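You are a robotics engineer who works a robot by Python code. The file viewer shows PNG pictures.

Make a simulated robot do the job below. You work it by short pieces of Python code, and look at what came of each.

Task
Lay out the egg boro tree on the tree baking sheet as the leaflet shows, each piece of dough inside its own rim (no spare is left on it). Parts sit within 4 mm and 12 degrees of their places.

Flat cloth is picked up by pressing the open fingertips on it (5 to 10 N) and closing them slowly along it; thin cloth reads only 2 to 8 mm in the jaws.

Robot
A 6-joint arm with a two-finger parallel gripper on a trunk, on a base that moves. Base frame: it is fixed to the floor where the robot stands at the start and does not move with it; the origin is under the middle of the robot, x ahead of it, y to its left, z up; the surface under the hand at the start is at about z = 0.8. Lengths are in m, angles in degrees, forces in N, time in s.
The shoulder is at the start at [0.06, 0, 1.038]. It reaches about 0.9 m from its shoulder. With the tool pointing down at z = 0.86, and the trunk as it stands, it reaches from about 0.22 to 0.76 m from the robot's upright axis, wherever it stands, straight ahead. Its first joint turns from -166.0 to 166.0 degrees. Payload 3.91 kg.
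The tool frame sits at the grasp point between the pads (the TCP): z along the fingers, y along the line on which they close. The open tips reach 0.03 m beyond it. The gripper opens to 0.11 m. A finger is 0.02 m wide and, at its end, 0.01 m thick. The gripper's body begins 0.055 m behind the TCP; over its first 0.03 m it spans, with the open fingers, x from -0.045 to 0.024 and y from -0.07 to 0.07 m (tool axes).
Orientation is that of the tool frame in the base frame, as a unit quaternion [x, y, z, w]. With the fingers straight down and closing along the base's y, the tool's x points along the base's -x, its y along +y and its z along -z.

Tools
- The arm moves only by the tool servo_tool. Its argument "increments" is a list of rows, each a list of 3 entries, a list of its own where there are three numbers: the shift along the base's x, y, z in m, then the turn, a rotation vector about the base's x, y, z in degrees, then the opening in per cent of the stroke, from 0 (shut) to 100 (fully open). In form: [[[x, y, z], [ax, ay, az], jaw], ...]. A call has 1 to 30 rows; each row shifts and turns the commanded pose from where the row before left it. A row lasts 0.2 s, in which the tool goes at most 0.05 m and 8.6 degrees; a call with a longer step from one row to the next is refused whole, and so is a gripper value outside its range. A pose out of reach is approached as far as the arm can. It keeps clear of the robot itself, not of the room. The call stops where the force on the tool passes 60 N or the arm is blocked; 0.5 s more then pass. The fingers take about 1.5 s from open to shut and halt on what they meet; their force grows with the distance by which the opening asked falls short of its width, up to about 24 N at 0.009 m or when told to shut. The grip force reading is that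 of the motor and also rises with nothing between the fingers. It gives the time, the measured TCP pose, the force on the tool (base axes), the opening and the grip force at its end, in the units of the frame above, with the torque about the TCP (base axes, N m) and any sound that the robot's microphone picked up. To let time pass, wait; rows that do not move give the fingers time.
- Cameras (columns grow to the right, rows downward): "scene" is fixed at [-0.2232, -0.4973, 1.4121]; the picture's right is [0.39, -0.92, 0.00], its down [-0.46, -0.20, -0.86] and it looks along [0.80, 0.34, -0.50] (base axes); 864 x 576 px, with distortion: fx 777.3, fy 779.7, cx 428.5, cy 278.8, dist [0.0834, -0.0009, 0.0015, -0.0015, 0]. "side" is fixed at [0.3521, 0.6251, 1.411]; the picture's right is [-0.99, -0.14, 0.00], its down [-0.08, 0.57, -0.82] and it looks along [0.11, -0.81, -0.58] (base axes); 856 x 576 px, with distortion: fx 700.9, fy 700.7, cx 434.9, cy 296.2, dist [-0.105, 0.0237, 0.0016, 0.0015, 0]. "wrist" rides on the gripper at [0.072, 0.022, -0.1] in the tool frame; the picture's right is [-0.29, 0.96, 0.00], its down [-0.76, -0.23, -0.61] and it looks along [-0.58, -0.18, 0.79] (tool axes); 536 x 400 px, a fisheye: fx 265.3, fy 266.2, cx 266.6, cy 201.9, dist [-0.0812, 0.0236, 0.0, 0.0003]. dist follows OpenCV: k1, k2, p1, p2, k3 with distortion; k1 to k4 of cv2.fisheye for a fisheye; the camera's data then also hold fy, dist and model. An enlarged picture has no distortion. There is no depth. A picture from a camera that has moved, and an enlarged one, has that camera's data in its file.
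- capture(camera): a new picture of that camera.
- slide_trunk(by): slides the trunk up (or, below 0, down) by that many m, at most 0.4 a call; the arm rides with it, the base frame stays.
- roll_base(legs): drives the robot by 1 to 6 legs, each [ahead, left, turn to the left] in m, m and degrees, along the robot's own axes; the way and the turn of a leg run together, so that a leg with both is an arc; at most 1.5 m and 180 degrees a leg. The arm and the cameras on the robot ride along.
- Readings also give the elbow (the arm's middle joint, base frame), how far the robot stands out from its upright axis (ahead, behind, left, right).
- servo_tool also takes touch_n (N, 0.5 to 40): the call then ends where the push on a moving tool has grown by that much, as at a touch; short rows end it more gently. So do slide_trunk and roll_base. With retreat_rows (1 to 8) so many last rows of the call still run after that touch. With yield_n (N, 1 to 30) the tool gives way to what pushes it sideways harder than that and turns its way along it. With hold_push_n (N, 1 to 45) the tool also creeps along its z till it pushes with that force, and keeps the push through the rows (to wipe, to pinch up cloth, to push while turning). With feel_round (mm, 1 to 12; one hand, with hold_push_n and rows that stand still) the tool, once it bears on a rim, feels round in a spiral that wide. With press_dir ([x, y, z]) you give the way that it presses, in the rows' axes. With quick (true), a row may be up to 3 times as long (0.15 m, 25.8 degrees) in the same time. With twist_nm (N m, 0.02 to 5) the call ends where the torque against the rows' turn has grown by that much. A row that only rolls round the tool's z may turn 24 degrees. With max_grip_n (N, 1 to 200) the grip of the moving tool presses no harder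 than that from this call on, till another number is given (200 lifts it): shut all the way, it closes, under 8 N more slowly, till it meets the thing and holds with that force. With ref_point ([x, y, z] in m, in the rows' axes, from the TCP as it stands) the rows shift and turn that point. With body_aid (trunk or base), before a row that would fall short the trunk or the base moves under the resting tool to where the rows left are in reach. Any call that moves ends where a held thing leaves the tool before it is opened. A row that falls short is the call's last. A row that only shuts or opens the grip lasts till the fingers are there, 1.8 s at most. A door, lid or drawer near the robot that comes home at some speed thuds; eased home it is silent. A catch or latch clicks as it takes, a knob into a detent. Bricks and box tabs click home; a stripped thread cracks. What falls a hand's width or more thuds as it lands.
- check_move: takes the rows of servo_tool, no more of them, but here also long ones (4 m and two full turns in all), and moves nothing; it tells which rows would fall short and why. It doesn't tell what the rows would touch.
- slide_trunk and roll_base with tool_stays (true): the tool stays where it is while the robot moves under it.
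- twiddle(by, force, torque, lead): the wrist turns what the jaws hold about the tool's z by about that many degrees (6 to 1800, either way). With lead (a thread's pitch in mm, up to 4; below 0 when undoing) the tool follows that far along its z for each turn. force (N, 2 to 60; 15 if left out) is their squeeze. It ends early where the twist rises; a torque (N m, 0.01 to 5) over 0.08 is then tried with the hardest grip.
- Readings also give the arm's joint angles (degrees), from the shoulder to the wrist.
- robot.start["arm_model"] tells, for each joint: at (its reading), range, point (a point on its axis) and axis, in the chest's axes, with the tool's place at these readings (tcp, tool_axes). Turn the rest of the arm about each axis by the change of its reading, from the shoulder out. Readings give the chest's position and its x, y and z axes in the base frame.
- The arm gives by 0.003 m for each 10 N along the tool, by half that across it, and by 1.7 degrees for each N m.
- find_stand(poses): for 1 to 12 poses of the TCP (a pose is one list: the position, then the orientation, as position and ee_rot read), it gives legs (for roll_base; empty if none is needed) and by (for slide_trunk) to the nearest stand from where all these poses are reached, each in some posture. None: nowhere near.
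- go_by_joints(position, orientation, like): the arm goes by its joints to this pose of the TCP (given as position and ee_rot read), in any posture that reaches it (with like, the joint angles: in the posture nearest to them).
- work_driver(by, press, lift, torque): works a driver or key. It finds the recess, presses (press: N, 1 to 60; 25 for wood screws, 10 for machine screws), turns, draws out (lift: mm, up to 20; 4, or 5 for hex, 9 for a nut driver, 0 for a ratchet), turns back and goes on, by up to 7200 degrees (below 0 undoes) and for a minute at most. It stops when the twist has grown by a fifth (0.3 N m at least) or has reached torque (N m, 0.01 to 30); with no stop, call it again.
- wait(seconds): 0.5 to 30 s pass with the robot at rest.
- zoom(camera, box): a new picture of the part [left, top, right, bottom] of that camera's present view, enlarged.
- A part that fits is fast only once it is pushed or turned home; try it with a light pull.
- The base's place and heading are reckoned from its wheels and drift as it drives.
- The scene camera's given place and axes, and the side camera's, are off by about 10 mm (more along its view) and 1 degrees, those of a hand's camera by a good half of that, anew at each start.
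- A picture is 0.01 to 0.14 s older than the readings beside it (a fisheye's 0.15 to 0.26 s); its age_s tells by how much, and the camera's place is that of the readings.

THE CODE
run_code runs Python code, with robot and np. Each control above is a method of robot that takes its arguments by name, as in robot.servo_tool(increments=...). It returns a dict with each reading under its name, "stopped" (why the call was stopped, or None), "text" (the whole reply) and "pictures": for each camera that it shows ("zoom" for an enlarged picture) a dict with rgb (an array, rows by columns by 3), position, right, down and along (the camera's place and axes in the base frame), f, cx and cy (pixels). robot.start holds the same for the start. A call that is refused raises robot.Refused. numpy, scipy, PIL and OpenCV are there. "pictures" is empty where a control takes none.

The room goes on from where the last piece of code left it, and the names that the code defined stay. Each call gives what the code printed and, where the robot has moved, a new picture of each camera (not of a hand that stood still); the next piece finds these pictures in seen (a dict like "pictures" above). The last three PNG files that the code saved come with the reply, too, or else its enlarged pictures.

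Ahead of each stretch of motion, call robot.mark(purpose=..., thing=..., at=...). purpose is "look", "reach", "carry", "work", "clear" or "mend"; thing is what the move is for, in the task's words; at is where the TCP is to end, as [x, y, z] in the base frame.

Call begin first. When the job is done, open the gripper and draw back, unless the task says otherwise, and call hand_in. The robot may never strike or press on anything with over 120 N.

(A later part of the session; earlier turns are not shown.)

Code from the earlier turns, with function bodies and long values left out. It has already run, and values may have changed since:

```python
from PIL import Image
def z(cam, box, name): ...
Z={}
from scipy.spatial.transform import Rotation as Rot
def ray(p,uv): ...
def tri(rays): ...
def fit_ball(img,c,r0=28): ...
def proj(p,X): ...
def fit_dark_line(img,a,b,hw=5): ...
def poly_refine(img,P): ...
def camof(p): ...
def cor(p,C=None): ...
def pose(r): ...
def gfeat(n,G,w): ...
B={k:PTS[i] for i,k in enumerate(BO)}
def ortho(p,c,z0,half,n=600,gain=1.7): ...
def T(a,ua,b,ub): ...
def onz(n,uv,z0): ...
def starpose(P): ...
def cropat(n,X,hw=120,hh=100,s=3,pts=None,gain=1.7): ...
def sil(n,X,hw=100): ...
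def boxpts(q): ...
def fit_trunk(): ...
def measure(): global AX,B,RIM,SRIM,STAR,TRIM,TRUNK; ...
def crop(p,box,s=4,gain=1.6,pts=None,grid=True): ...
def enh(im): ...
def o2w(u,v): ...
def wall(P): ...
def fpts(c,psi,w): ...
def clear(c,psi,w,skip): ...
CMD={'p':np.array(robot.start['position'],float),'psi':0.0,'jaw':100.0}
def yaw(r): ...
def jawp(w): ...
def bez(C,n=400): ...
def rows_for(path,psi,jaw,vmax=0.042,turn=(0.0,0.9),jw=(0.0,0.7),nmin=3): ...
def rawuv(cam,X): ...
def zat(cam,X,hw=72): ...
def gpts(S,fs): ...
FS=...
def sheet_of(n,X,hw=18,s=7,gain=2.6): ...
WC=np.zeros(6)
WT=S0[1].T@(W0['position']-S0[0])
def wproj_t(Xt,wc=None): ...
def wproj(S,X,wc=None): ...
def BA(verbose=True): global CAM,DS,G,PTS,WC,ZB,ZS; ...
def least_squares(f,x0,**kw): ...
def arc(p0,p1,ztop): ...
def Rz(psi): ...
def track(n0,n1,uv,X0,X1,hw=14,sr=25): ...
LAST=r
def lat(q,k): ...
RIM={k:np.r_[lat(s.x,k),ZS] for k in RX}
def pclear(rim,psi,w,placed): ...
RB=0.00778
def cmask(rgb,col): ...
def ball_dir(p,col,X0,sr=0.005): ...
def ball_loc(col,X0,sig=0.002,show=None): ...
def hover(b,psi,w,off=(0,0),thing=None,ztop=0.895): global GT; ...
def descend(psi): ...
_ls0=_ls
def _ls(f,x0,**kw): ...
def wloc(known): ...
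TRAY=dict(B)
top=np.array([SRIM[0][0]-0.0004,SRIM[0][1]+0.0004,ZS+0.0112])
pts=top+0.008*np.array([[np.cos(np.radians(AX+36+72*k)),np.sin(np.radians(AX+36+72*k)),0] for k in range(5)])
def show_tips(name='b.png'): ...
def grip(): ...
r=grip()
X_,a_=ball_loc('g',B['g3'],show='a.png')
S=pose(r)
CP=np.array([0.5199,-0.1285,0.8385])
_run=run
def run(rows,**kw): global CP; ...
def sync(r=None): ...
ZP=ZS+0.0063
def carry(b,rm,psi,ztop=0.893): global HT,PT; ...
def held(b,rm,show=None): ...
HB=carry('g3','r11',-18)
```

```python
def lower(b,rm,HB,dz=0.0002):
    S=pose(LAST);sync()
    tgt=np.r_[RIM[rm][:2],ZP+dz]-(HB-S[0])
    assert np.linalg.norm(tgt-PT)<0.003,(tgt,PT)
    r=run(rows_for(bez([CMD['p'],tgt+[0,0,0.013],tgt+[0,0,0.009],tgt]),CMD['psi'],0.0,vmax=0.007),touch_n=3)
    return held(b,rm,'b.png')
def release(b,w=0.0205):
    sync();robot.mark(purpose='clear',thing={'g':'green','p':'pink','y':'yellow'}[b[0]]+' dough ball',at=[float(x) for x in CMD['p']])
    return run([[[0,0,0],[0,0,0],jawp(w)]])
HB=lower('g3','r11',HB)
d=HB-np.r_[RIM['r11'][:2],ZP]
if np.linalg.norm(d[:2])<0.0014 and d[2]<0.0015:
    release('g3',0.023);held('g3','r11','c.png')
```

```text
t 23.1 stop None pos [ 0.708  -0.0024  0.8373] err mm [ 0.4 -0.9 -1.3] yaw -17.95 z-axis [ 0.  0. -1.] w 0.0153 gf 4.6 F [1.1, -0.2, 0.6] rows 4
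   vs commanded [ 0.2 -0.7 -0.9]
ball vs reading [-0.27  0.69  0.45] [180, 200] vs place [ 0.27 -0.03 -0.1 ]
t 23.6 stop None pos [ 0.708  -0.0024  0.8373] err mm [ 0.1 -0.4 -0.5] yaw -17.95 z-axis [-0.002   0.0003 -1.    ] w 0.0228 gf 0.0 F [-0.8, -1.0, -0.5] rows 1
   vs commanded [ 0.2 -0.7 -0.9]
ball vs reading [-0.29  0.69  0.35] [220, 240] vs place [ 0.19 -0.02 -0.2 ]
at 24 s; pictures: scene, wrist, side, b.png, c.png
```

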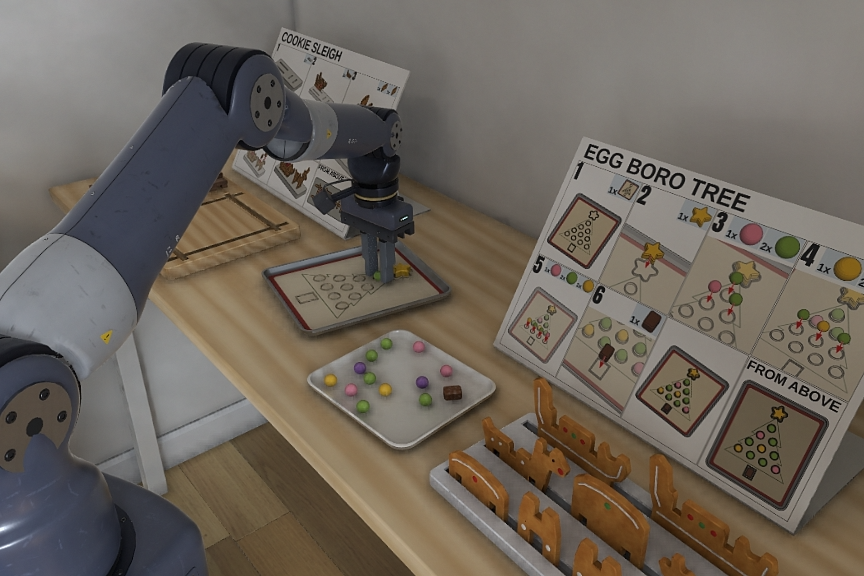

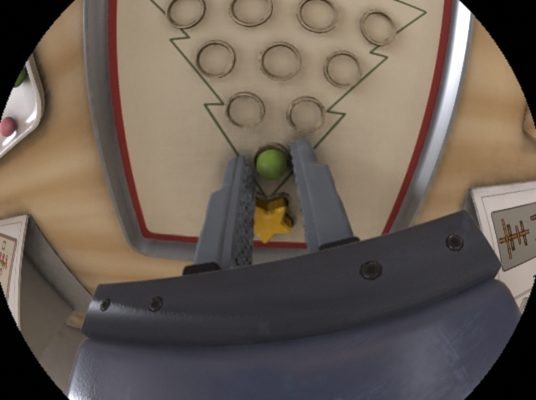

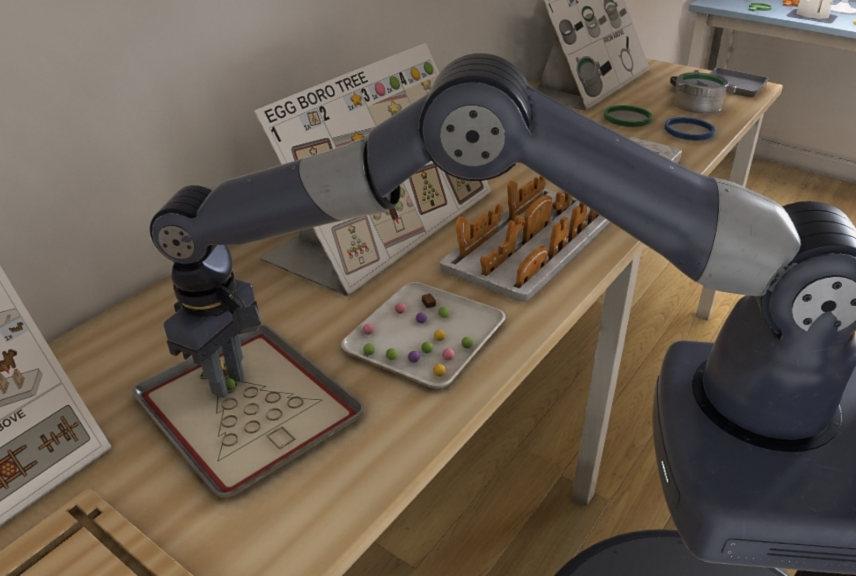

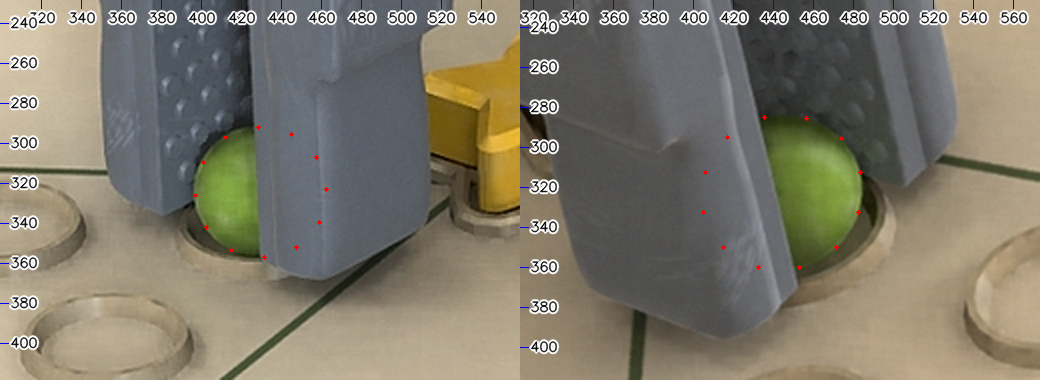

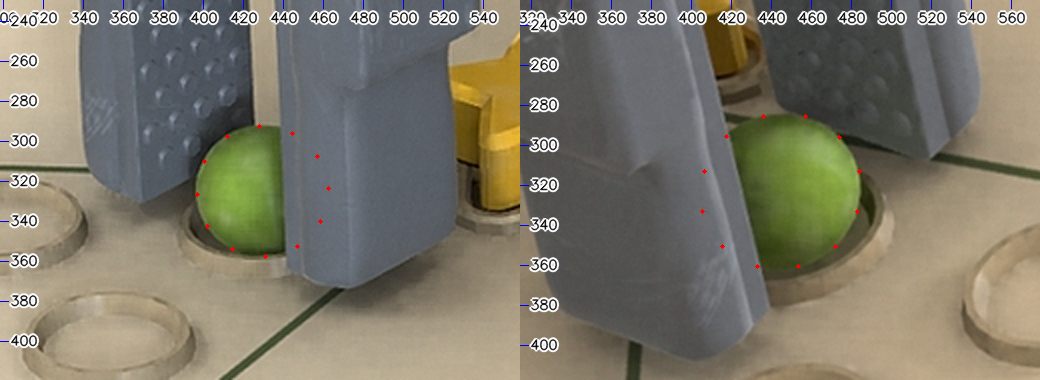

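```python
ZP=ZS+0.0061;ZG=0.8381
def sync(r=None):
    CMD['p']=0.75*CP+0.25*np.array(LAST['position'],float);CMD['psi']=yaw(LAST)
def est():
    S=pose(LAST);return 0.6*CP+0.4*S[0],S[1],S[2]
def carry(b,rm,psi,ztop=0.893):
    global HT,PT
    S=est();HT=(B[b]-S[0])@S[1];HT[1]=0;TRAY.pop(b,None);sync()
    PT=np.r_[RIM[rm][:2],ZP]-Rz(psi)@HT
    robot.mark(purpose='carry',thing={'g':'green','p':'pink','y':'yellow'}[b[0]]+' dough ball',at=[float(x) for x in PT])
    r=run(rows_for(arc(CMD['p'],PT+[0,0,0.016],ztop),psi,0.0,vmax=0.038,turn=(0.1,0.9)))
    assert not r['stopped'] and 0.014<r['gripper_width']<0.0165
    return held(b,rm)
def held(b,rm,show=None):
    S=est();X0=S[0]+S[1]@HT
    X_,a_=ball_loc(b[0],X0,sig=0.0008,show=show)
    print('ball vs pose',np.round((X_-X0)*1e3,2),a_,'vs place',np.round((X_-np.r_[RIM[rm][:2],ZP])*1e3,2));return X_
def lower(b,rm,HB,dz=0.0002):
    sync()
    delta=0.6*(np.r_[RIM[rm][:2],ZP]-HB)+0.4*(PT-CP)+[0,0,dz]
    tgt=CMD['p']+delta
    assert np.linalg.norm(tgt-PT)<0.003,(tgt,PT)
    r=run(rows_for(bez([CMD['p'],tgt+[0,0,0.013],tgt+[0,0,0.009],tgt]),CMD['psi'],0.0,vmax=0.007),touch_n=3)
    return held(b,rm,'b.png')
def pick(b,psi,w=0.023,off=(0,0)):
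    r=hover(b,psi,w,off);assert not r['stopped'] and abs(r['gripper_width']-w)<0.002
    r=descend(psi);show_tips('a.png');assert not r['stopped']
    e=est()[0]-GT;assert np.linalg.norm(e[:2])<0.002 and abs(e[2])<0.0012,e
    r=grip();assert 0.0145<r['gripper_width']<0.0165
def place(b,rm,psi,w):
    HB=carry(b,rm,psi);HB=lower(b,rm,HB)
    d=HB-np.r_[RIM[rm][:2],ZP]
    assert np.linalg.norm(d[:2])<0.0014 and d[2]<0.0015,d
    release(b,w);held(b,rm,'c.png')
pick('p2',-23);place('p2','r21',-35,0.023)
```

```text
t 26.6 stop None pos [ 0.5173 -0.1919  0.8544] err mm [-0.6  0.2 -0.7] yaw -23.07 z-axis [-0.002   0.0004 -1.    ] w 0.0228 gf 0.0 F [0.5, -0.6, 0.4] rows 13
   vs commanded [-0.6 -0.  -0.9]
t 27.8 stop None pos [ 0.5193 -0.1922  0.8381] err mm [ 1.4 -0.1  0. ] yaw -23.07 z-axis [-0.002   0.0004 -1.    ] w 0.0228 gf 0.1 F [0.0, 0.0, 0.3] rows 4
   vs commanded [ 1.2 -0.1 -0.2]
t 28.8 stop None pos [ 0.5192 -0.1922  0.8381] err mm [ 0.8 -0.1 -0.2] yaw -23.07 z-axis [-0.0039  0.0008 -1.    ] w 0.0148 gf 2.3 F [0.2, -1.1, 0.8] rows 1
   vs commanded [ 1.1 -0.1 -0.2]
t 32.0 stop None pos [0.6963 0.0277 0.8536] err mm [0.1 0.5 0. ] yaw -35.17 z-axis [ 0.  0. -1.] w 0.0148 gf 2.7 F [-0.3, 0.5, -0.8] rows 14
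   vs commanded [ 0.4  0.4 -0. ]
ball vs pose [-0.67  0.65 -0.24] [100, 260] vs place [-0.78  0.85 15.81]
t 33.2 stop None pos [0.6962 0.0273 0.8363] err mm [-0.4  0.4 -1.6] yaw -35.17 z-axis [ 0.  0. -1.] w 0.0148 gf 3.1 F [-0.1, 0.2, 0.0] rows 4
   vs commanded [-0.3  0.6 -1.6]
ball vs pose [0.11 0.44 0.44] [110, 260] vs place [0.3  0.17 0.14]
t 33.5 stop None pos [0.6962 0.0274 0.8364] err mm [-0.2  0.5 -1.1] yaw -35.17 z-axis [ 0.  0. -1.] w 0.0229 gf 0.1 F [-0.2, -0.5, 0.7] rows 1
   vs commanded [-0.3  0.7 -1.5]
ball vs pose [ 0.47  0.45 -0.06] [140, 360] vs place [ 0.67  0.22 -0.32]
at 34 s; pictures: scene, wrist, side, a.png, b.png, c.png
```

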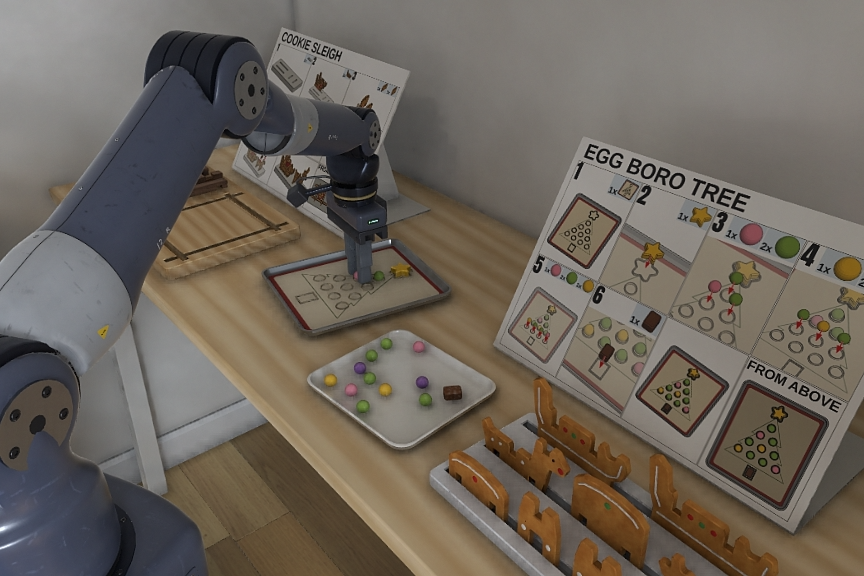

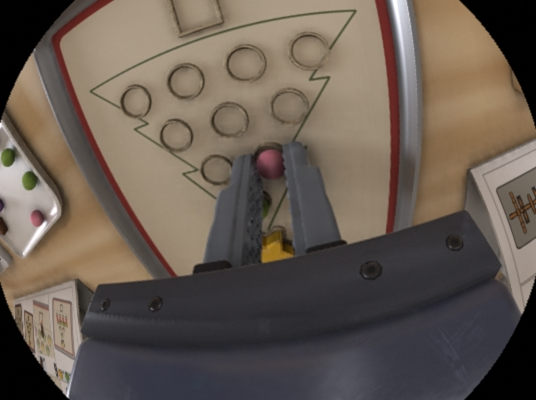

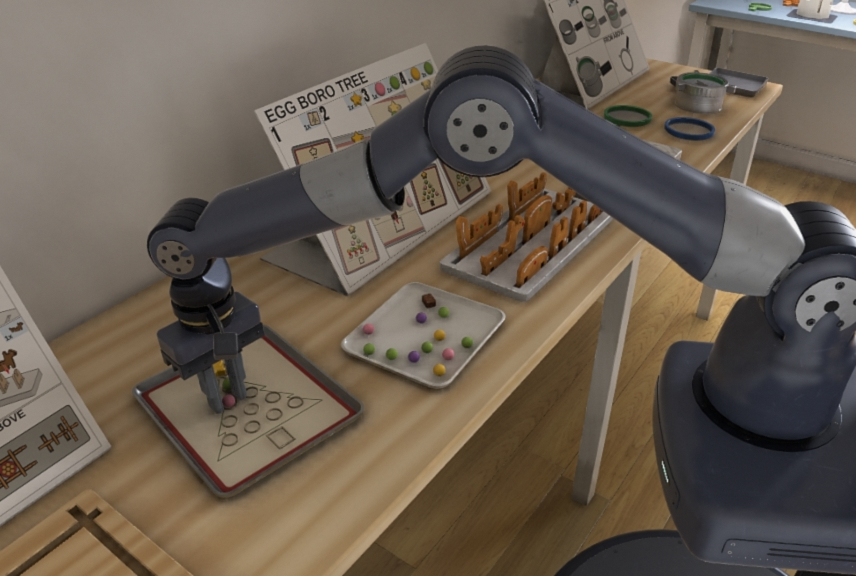

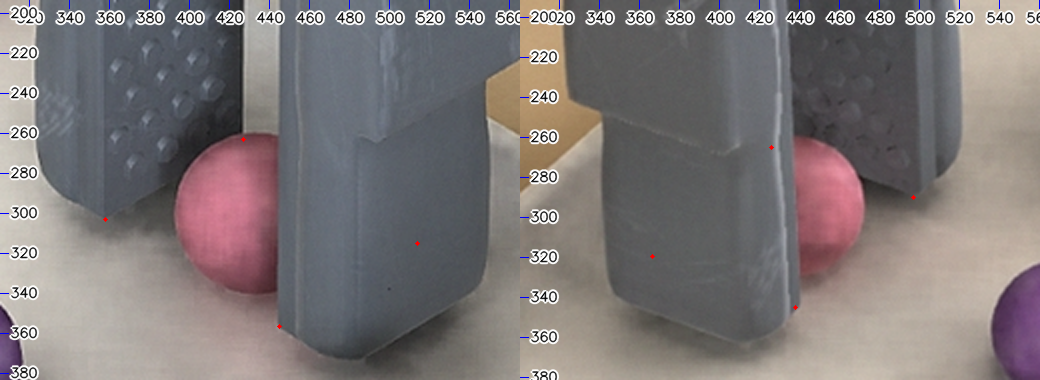

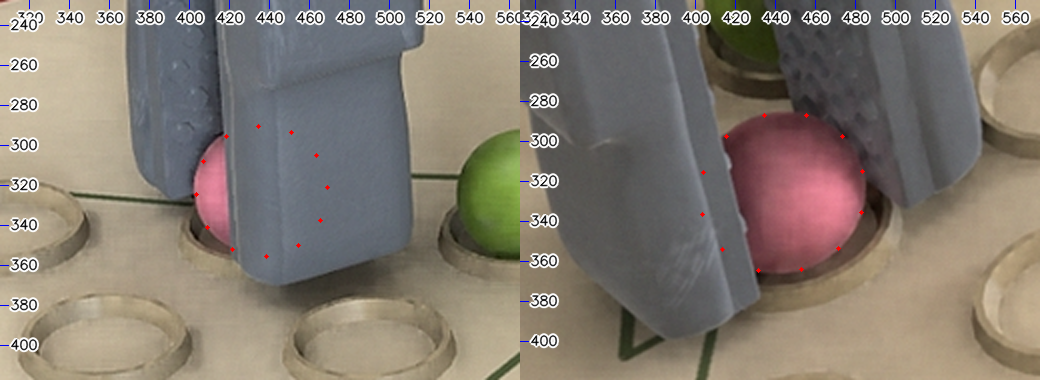

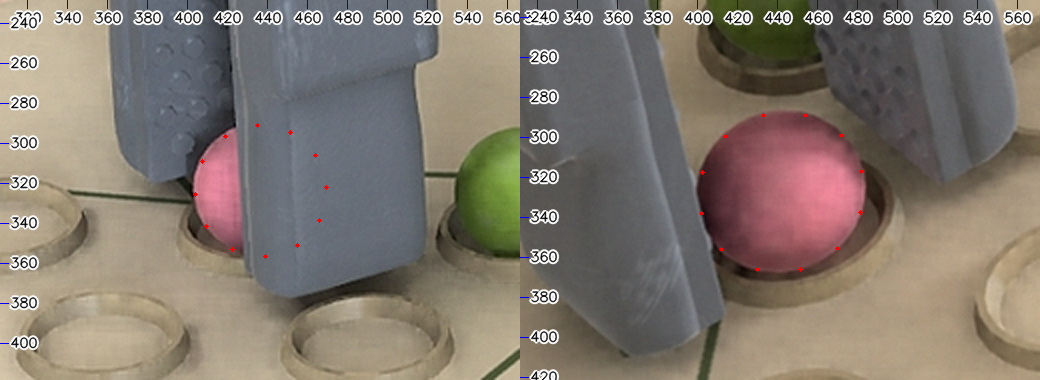

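```python
pick('g6',-11);place('g6','r22',19,0.023)
```

```text
t 37.2 stop None pos [ 0.4549 -0.1918  0.8574] err mm [ 0.6 -1.5  2.3] yaw -11.02 z-axis [ 0.0026  0.0058 -1.    ] w 0.0229 gf 0.1 F [0.1, 0.9, -0.2] rows 15
   vs commanded [ 0.5 -1.4  1.9]
t 38.5 stop None pos [ 0.4549 -0.1895  0.8361] err mm [ 0.6  0.8 -2. ] yaw -11.14 z-axis [ 0.0046  0.0056 -1.    ] w 0.0229 gf 0.1 F [0.2, -0.7, 0.7] rows 4
   vs commanded [ 0.7  0.4 -1.5]
t 39.5 stop None pos [ 0.4545 -0.1892  0.8362] err mm [ 0.2  0.6 -1. ] yaw -11.02 z-axis [ 0.0006  0.006  -1.    ] w 0.015 gf 4.5 F [0.1, -0.2, 1.5] rows 1
   vs commanded [ 0.3  0.7 -1.4]
t 43.1 stop None pos [0.6761 0.0037 0.8529] err mm [-0.   0.4  0.5] yaw 19.0 z-axis [-0.0013 -0.0043 -1.    ] w 0.015 gf 4.3 F [-0.8, -0.3, 0.1] rows 14
   vs commanded [0.1 0.6 0.2]
ball vs pose [-0.4  -0.1  -0.71] [300, 0] vs place [-0.5  -0.16 15.72]
t 44.2 stop None pos [0.6762 0.0036 0.8369] err mm [-0.2  0.2 -0.1] yaw 19.0 z-axis [-0.0013 -0.0043 -1.    ] w 0.015 gf 5.0 F [-0.3, -0.4, 0.7] rows 4
   vs commanded [-0.2  0.3 -0. ]
ball vs pose [-0.44  0.03 -0.63] [290, 0] vs place [-0.29  0.04 -0.07]
t 44.9 stop None pos [0.676  0.0036 0.837 ] err mm [-0.3  0.2  0.1] yaw 19.0 z-axis [-0.0013 -0.0043 -1.    ] w 0.0228 gf 0.0 F [0.0, -0.1, 0.1] rows 1
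   vs commanded [-0.4  0.3  0.1]
ball vs pose [-0.46 -0.06 -0.75] [340, 0] vs place [-0.4  -0.06 -0.15]
at 45 s; pictures: scene, wrist, side, a.png, b.png, c.png
```

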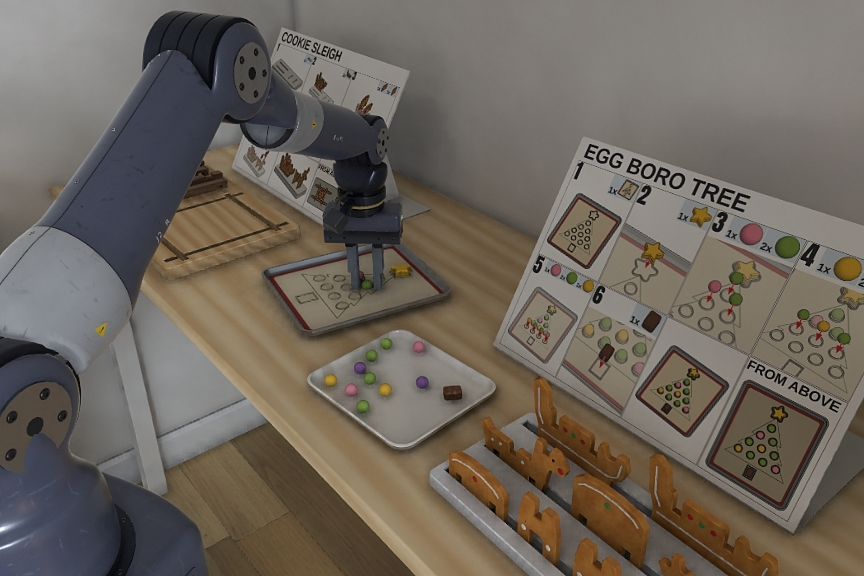

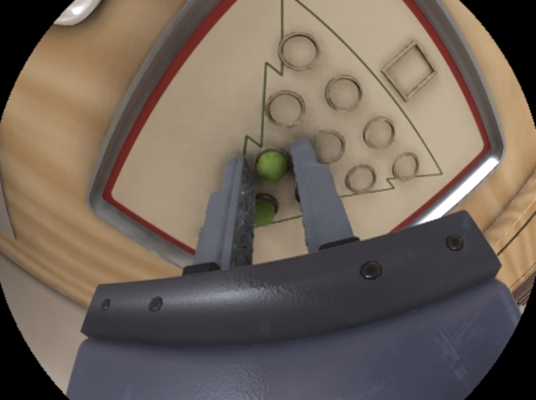

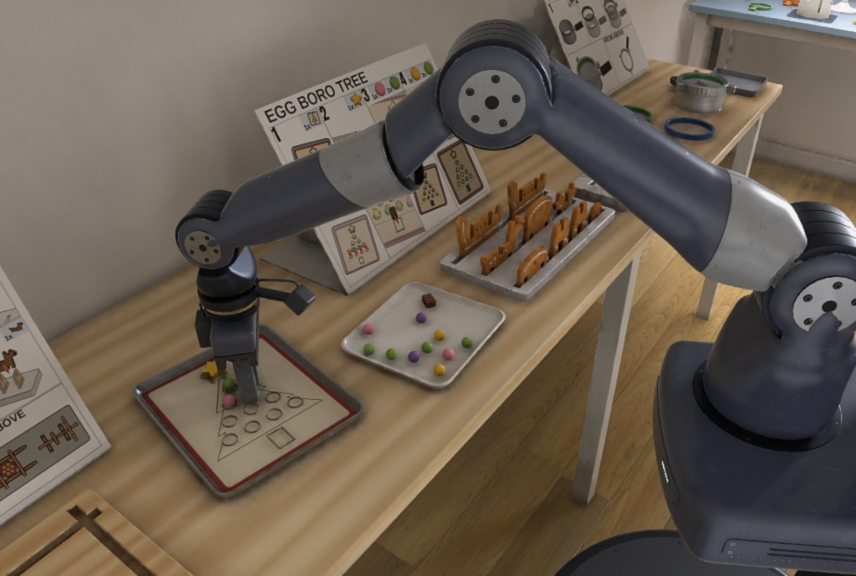

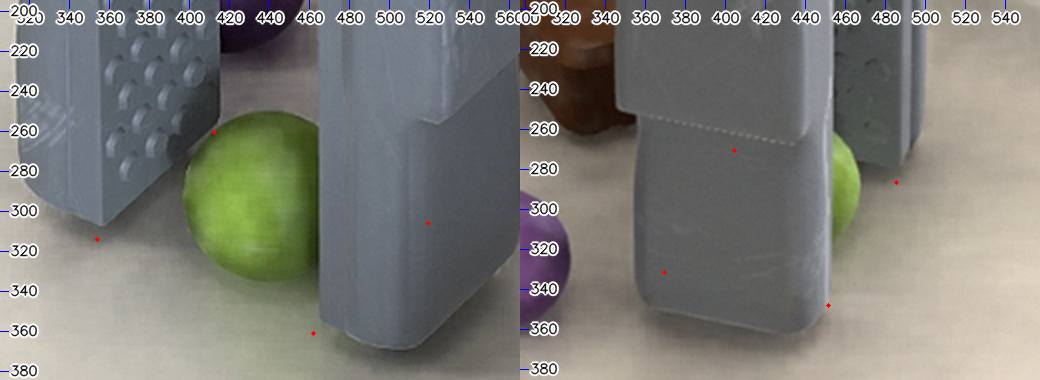

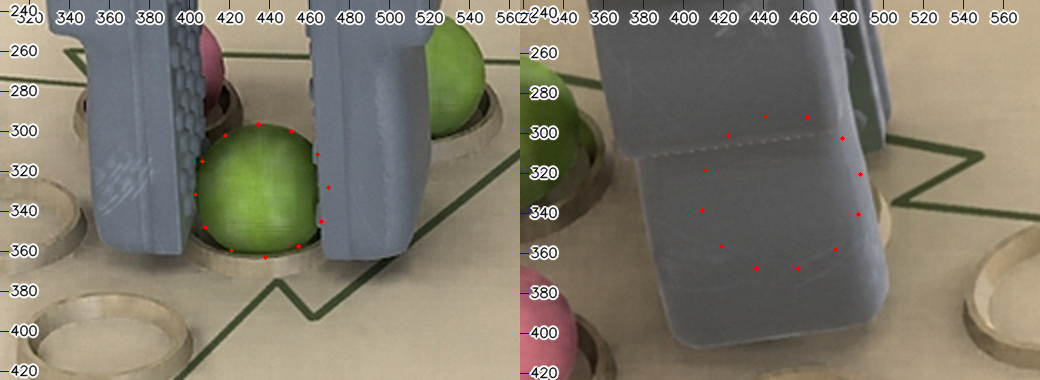

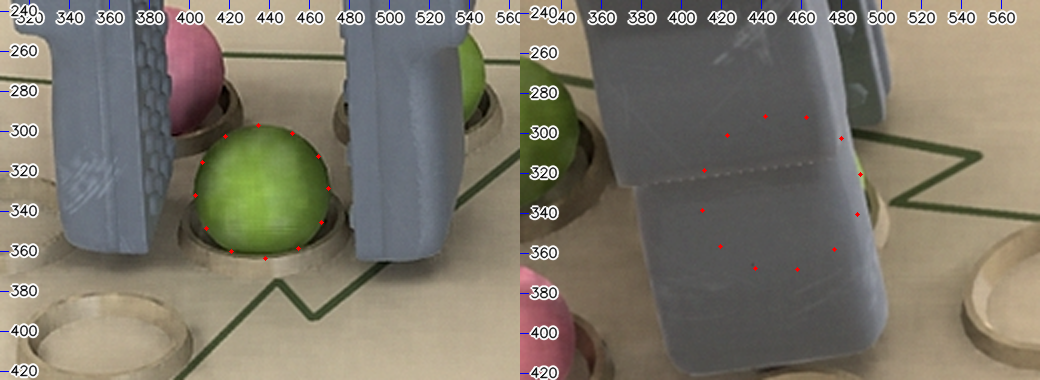

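```python
def sync(r=None):
    CMD['p']=0.88*CP+0.12*np.array(LAST['position'],float);CMD['psi']=yaw(LAST)
def est():
    S=pose(LAST);return 0.75*CP+0.25*S[0],S[1],S[2]
def show_tips(name='b.png'):
    S=est();c=S[0]+S[1]@[0,0,0.025]
    Image.fromarray(np.hstack([cropat(zat(cam,c,66),c,130,95,2,pts=gpts(S,FS[:4])) for cam in ('scene','side')])).save(name)
ZG=0.8379
pick('g5',-23);place('g5','r31',-35,0.023)
```

```text
t 48.1 stop None pos [ 0.412  -0.1261  0.8546] err mm [-1.8 -0.2 -0.3] yaw -22.6 z-axis [ 0.0043  0.0012 -1.    ] w 0.0228 gf 0.1 F [0.1, -0.1, 0.1] rows 14
   vs commanded [-1.9 -0.2 -0.3]
t 49.3 stop None pos [ 0.4123 -0.1262  0.8367] err mm [-1.5 -0.3 -1.2] yaw -22.96 z-axis [ 0.0024  0.0016 -1.    ] w 0.0228 gf 0.0 F [0.2, 0.3, -0.7] rows 4
   vs commanded [-1.8 -0.3 -1.2]
t 50.4 stop None pos [ 0.412  -0.1259  0.8382] err mm [-1.9  0.   0.4] yaw -22.96 z-axis [ 0.0004  0.002  -1.    ] w 0.0151 gf 3.0 F [-1.1, -0.3, 3.1] rows 1
   vs commanded [-2.1 -0.   0.3]
t 53.8 stop None pos [0.6831 0.0557 0.8527] err mm [-1.2 -1.  -0.6] yaw -35.38 z-axis [ 0.0025  0.0013 -1.    ] w 0.0151 gf 2.5 F [0.6, -0.1, -0.1] rows 15
   vs commanded [-1.5 -1.  -0.6]
ball vs pose [ 0.19 -0.55 -1.  ] [60, 190] vs place [ 0.14 -0.77 14.82]
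t 55.0 stop None pos [0.6828 0.0565 0.8373] err mm [-1.4 -0.5 -0.9] yaw -35.38 z-axis [ 0.0025  0.0013 -1.    ] w 0.0153 gf 2.6 F [-0.5, -0.4, 0.6] rows 4
   vs commanded [-1.6 -0.7 -0.9]
ball vs pose [ 0.18 -0.82 -0.59] [60, 240] vs place [-0.08 -0.49  0.07]
t 55.5 stop None pos [0.683  0.0559 0.8376] err mm [-1.2 -1.2 -0.5] yaw -35.38 z-axis [ 0.  0. -1.] w 0.0234 gf 0.0 F [-0.1, 0.3, -0.2] rows 1
   vs commanded [-1.4 -1.3 -0.6]
ball vs pose [ 0.17 -0.76 -0.73] [120, 320] vs place [-0.11 -0.62  0.01]
at 56 s; pictures: scene, wrist, side, a.png, b.png, c.png
```

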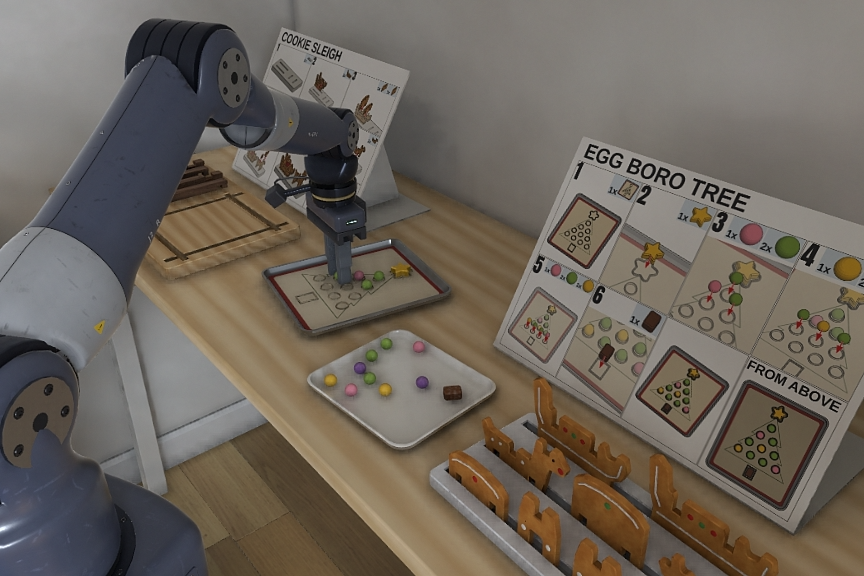

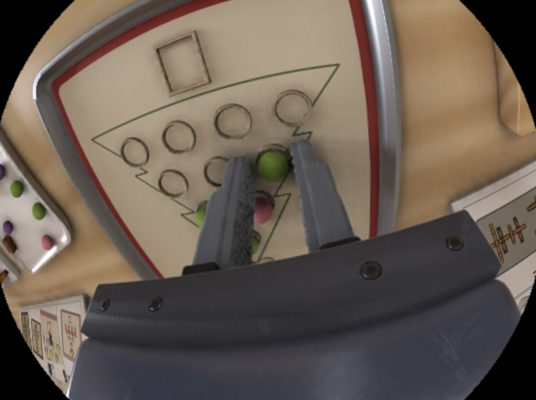

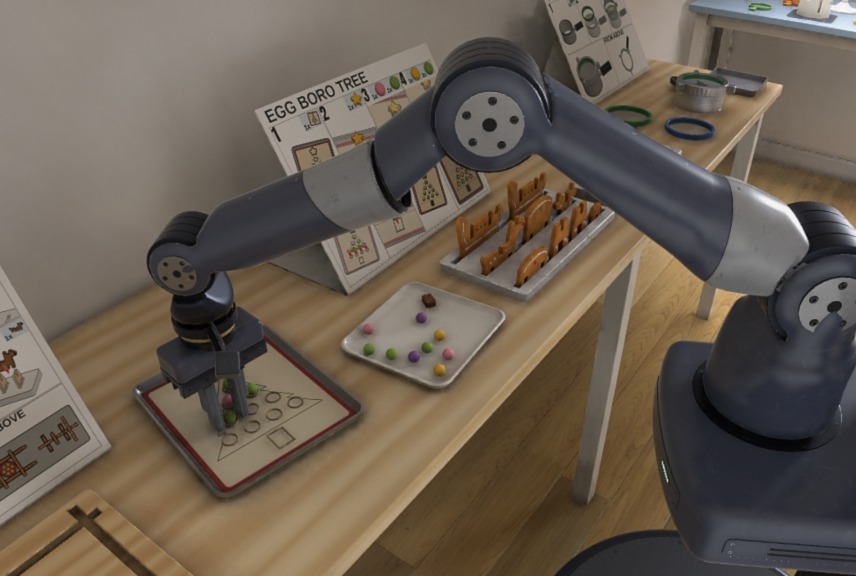

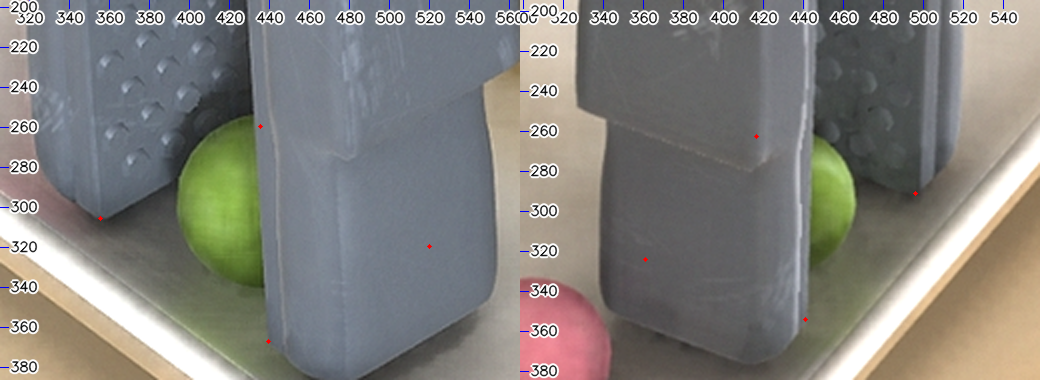

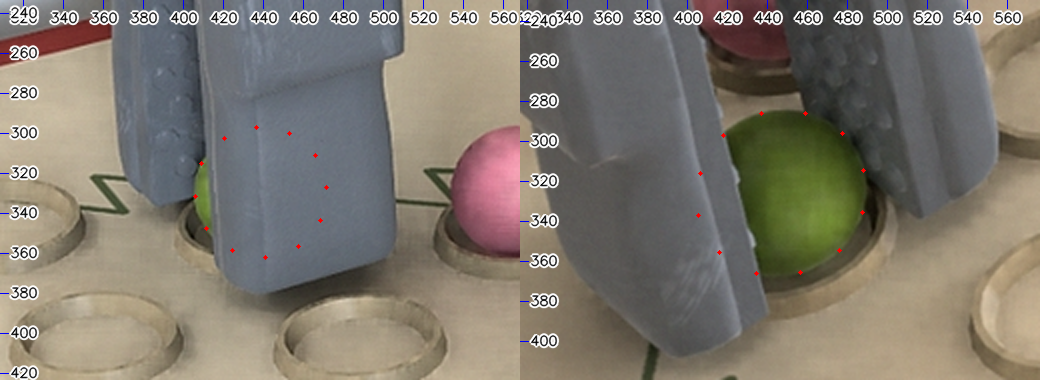

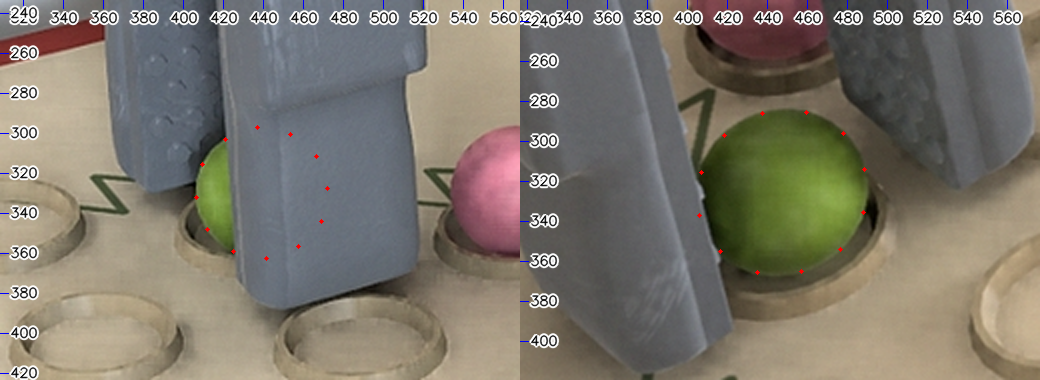

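```python
CP=CP+[-0.0006,-0.0005,-0.0003]
def run(rows,**kw):
    global CP
    r=_run(rows,**kw);CP=CP+np.sum([x[0] for x in rows],0)
    if r['stopped']: CP=np.array(r['position'],float);print(r['text'])
    e=np.array(r['position'])-CP;print('   vs commanded',np.round(e*1e3,1));CP=CP+0.12*e
    return r
pick('y2',30);place('y2','r32',21,0.0202)
```

```text
t 59.0 stop None pos [ 0.4537 -0.1372  0.8552] err mm [ 0.5 -0.7  0.3] yaw 30.02 z-axis [-0.0053 -0.0035 -1.    ] w 0.0234 gf 0.1 F [-0.2, -0.4, -0.3] rows 16
   vs commanded [ 0.4 -0.8  0.3]
t 60.3 stop None pos [ 0.4532 -0.1374  0.8379] err mm [-0.  -0.9  0. ] yaw 30.02 z-axis [-0.0033 -0.003  -1.    ] w 0.0234 gf 0.1 F [-0.5, -0.5, -0.5] rows 4
   vs commanded [ 0. -1.  0.]
t 61.4 stop None pos [ 0.4532 -0.1368  0.8387] err mm [ 0.  -0.1  0.8] yaw 29.91 z-axis [ 0.  0. -1.] w 0.0149 gf 3.7 F [-1.2, -1.2, 0.1] rows 1
   vs commanded [ 0.  -0.2  0.8]
t 64.3 stop None pos [0.6661 0.0324 0.8525] err mm [ 1.2  0.1 -1. ] yaw 21.09 z-axis [ 0.0004 -0.002  -1.    ] w 0.0149 gf 3.9 F [-0.1, -0.4, 0.4] rows 13
   vs commanded [ 1.2  0.  -0.9]
ball vs pose [-0.09 -0.27 -0.39] [300, 0] vs place [ 0.31 -0.28 15.22]
t 65.6 stop None pos [0.6651 0.0338 0.8377] err mm [ 0.1  1.3 -0.3] yaw 21.09 z-axis [ 0.0004 -0.002  -1.    ] w 0.0149 gf 4.3 F [-0.2, -0.1, 0.5] rows 4
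   vs commanded [ 0.3  1.3 -0.3]
ball vs pose [-0.17 -0.06 -0.31] [300, 0] vs place [-0.18  0.51  0.12]
t 66.2 stop None pos [0.665  0.0339 0.8378] err mm [ 0.1  1.1 -0.2] yaw 21.09 z-axis [-0.0016 -0.0023 -1.    ] w 0.0197 gf 0.1 F [0.2, 0.4, 0.5] rows 1
   vs commanded [ 0.1  1.2 -0.2]
ball vs pose [-0.14 -0.07 -0.26] [360, 0] vs place [-0.21  0.63  0.18]
at 66 s; pictures: scene, wrist, side, a.png, b.png, c.png
```

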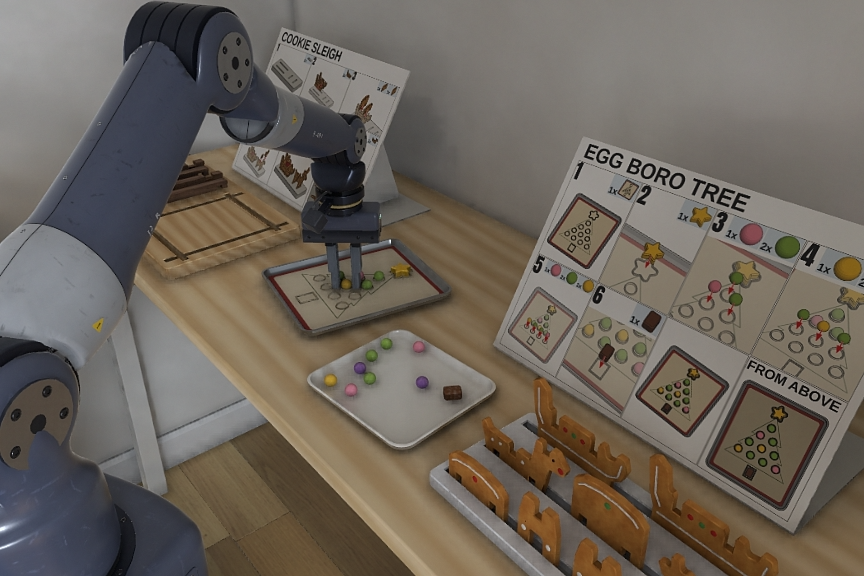

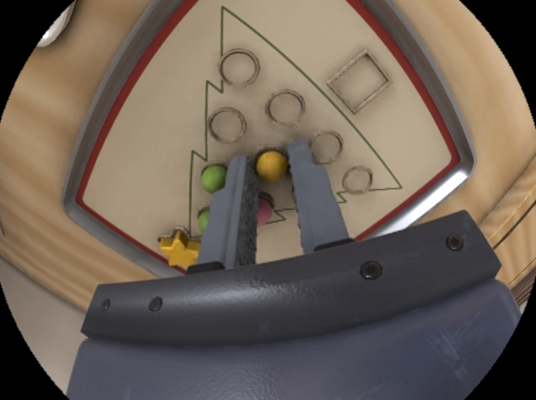

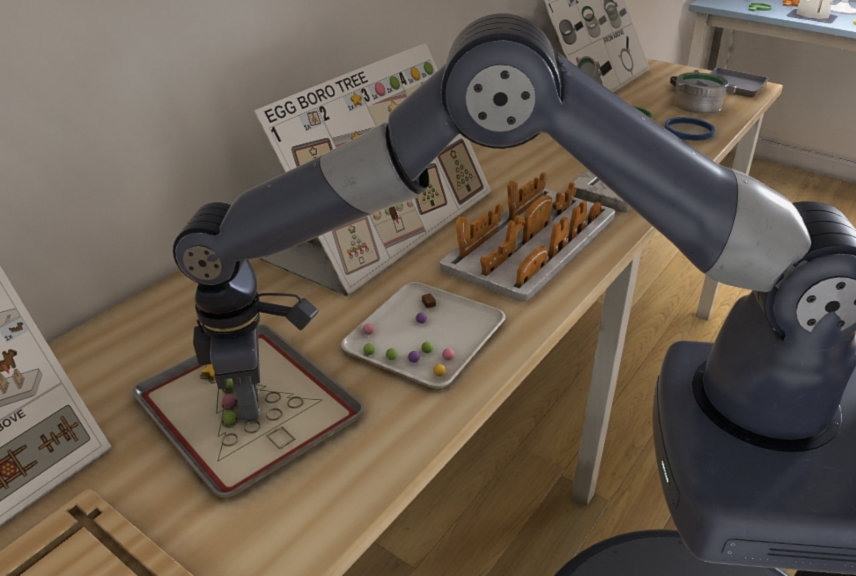

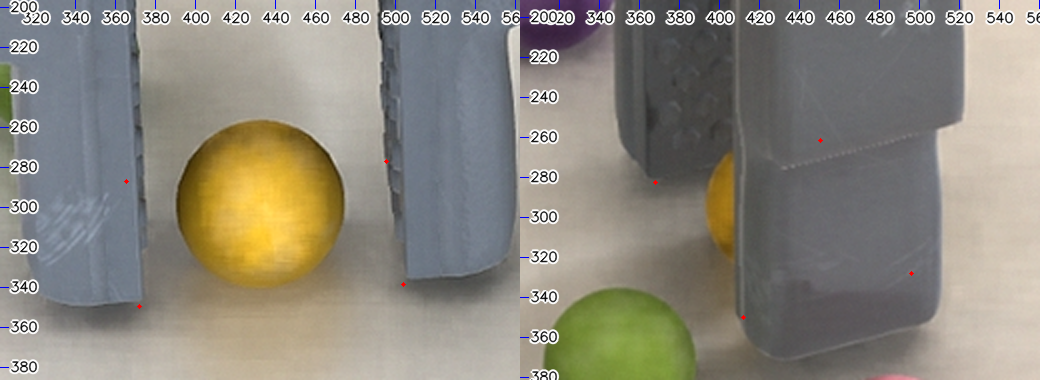

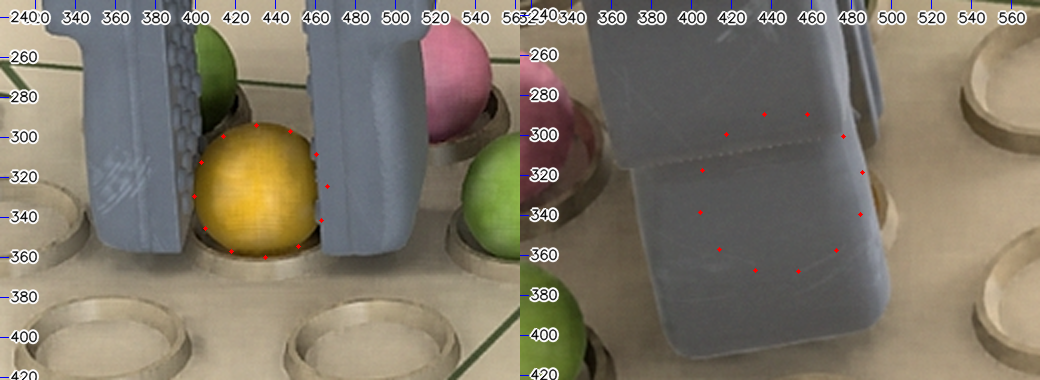

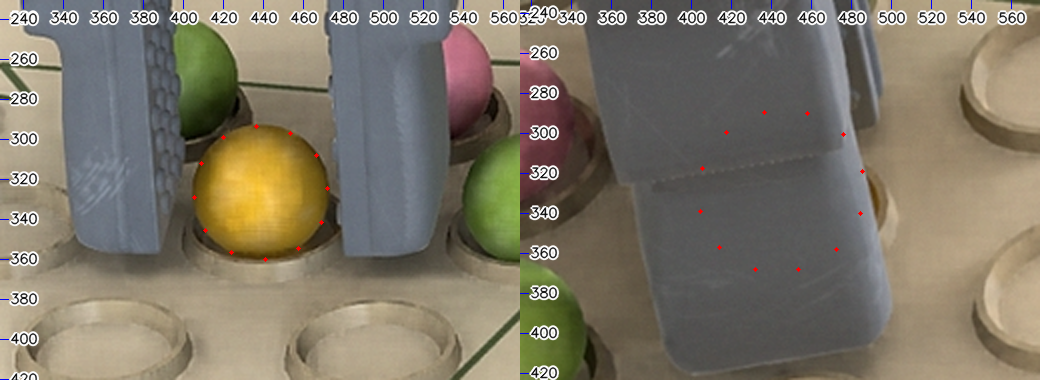

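```python
for k in TRAY:
    X_,a_=ball_loc(k[0],B[k]);print(k,np.round((X_-B[k])*1e3,2),a_);assert np.linalg.norm(X_-B[k])<0.0008
def arc(p0,p1,ztop):
    p0=np.array(p0);p1=np.array(p1);q=p0+[0,0,0.008]
    a=np.r_[p0[:2],ztop];b=np.r_[p1[:2],ztop]
    return np.r_[[p0],bez([q,(q+3*a)/4,a,b,(p1+3*b)/4,p1])]
pick('g4',24,0.023);place('g4','r33',21,0.0205)
```

```text
g1 [ 0.05 -0.03 -0.14] [360, 360]
g2 [ 0.05  0.   -0.18] [360, 360]
g4 [ 0.05 -0.06 -0.13] [360, 360]
p1 [ 0.09  0.04 -0.1 ] [360, 360]
p3 [ 0.08  0.02 -0.15] [360, 350]
y1 [-0.01 -0.11 -0.02] [360, 270]
v1 [-0.06 -0.04 -0.07] [360, 360]
v2 [-0.06 -0.02 -0.11] [360, 350]
t 69.0 stop None pos [ 0.4654 -0.1086  0.8551] err mm [-1.  -0.5  0.2] yaw 24.13 z-axis [-0.002  -0.0004 -1.    ] w 0.023 gf 0.1 F [0.2, -0.4, -0.1] rows 12
   vs commanded [-1.  -0.3  0.2]
t 70.2 stop None pos [ 0.4664 -0.1088  0.8391] err mm [ 0.  -0.7  1.2] yaw 24.13 z-axis [-0.002  -0.0004 -1.    ] w 0.023 gf 0.0 F [-0.5, -0.1, 0.3] rows 4
   vs commanded [-0.1 -0.7  1.2]
t 71.8 stop None pos [ 0.4667 -0.1085  0.8391] err mm [ 0.2 -0.2  0.9] yaw 24.13 z-axis [-0.002  -0.0004 -1.    ] w 0.0153 gf 3.4 F [-1.5, -0.6, 2.1] rows 1
   vs commanded [ 0.2 -0.3  1.1]
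t 74.4 stop None pos [0.6448 0.0087 0.8529] err mm [-0.7  0.5 -0.8] yaw 20.87 z-axis [ 0.0007 -0.0039 -1.    ] w 0.0153 gf 3.0 F [0.2, -0.5, 0.4] rows 11
   vs commanded [-0.7  0.5 -0.7]
ball vs pose [-0.28  0.13 -0.31] [300, 0] vs place [-0.53  0.21 15.33]
t 75.7 stop None pos [0.646  0.0091 0.8389] err mm [0.3 0.9 0.8] yaw 20.87 z-axis [ 0.0007 -0.0039 -1.    ] w 0.0153 gf 2.8 F [-0.9, -0.8, 0.9] rows 4
   vs commanded [0.2 1.  0.7]
ball vs pose [ 0.14 -0.4  -0.13] [300, 0] vs place [ 0.48 -0.25  0.59]
t 76.2 stop None pos [0.6463 0.0078 0.8369] err mm [ 0.5 -0.6 -1.5] yaw 20.87 z-axis [-0.0012 -0.0043 -1.    ] w 0.0202 gf 0.0 F [0.2, -0.5, -0.2] rows 1
   vs commanded [ 0.5 -0.4 -1.4]
ball vs pose [ 0.3  -0.08  0.37] [360, 0] vs place [ 0.71 -0.3   0.46]
at 76 s; pictures: scene, wrist, side, a.png, b.png, c.png
```

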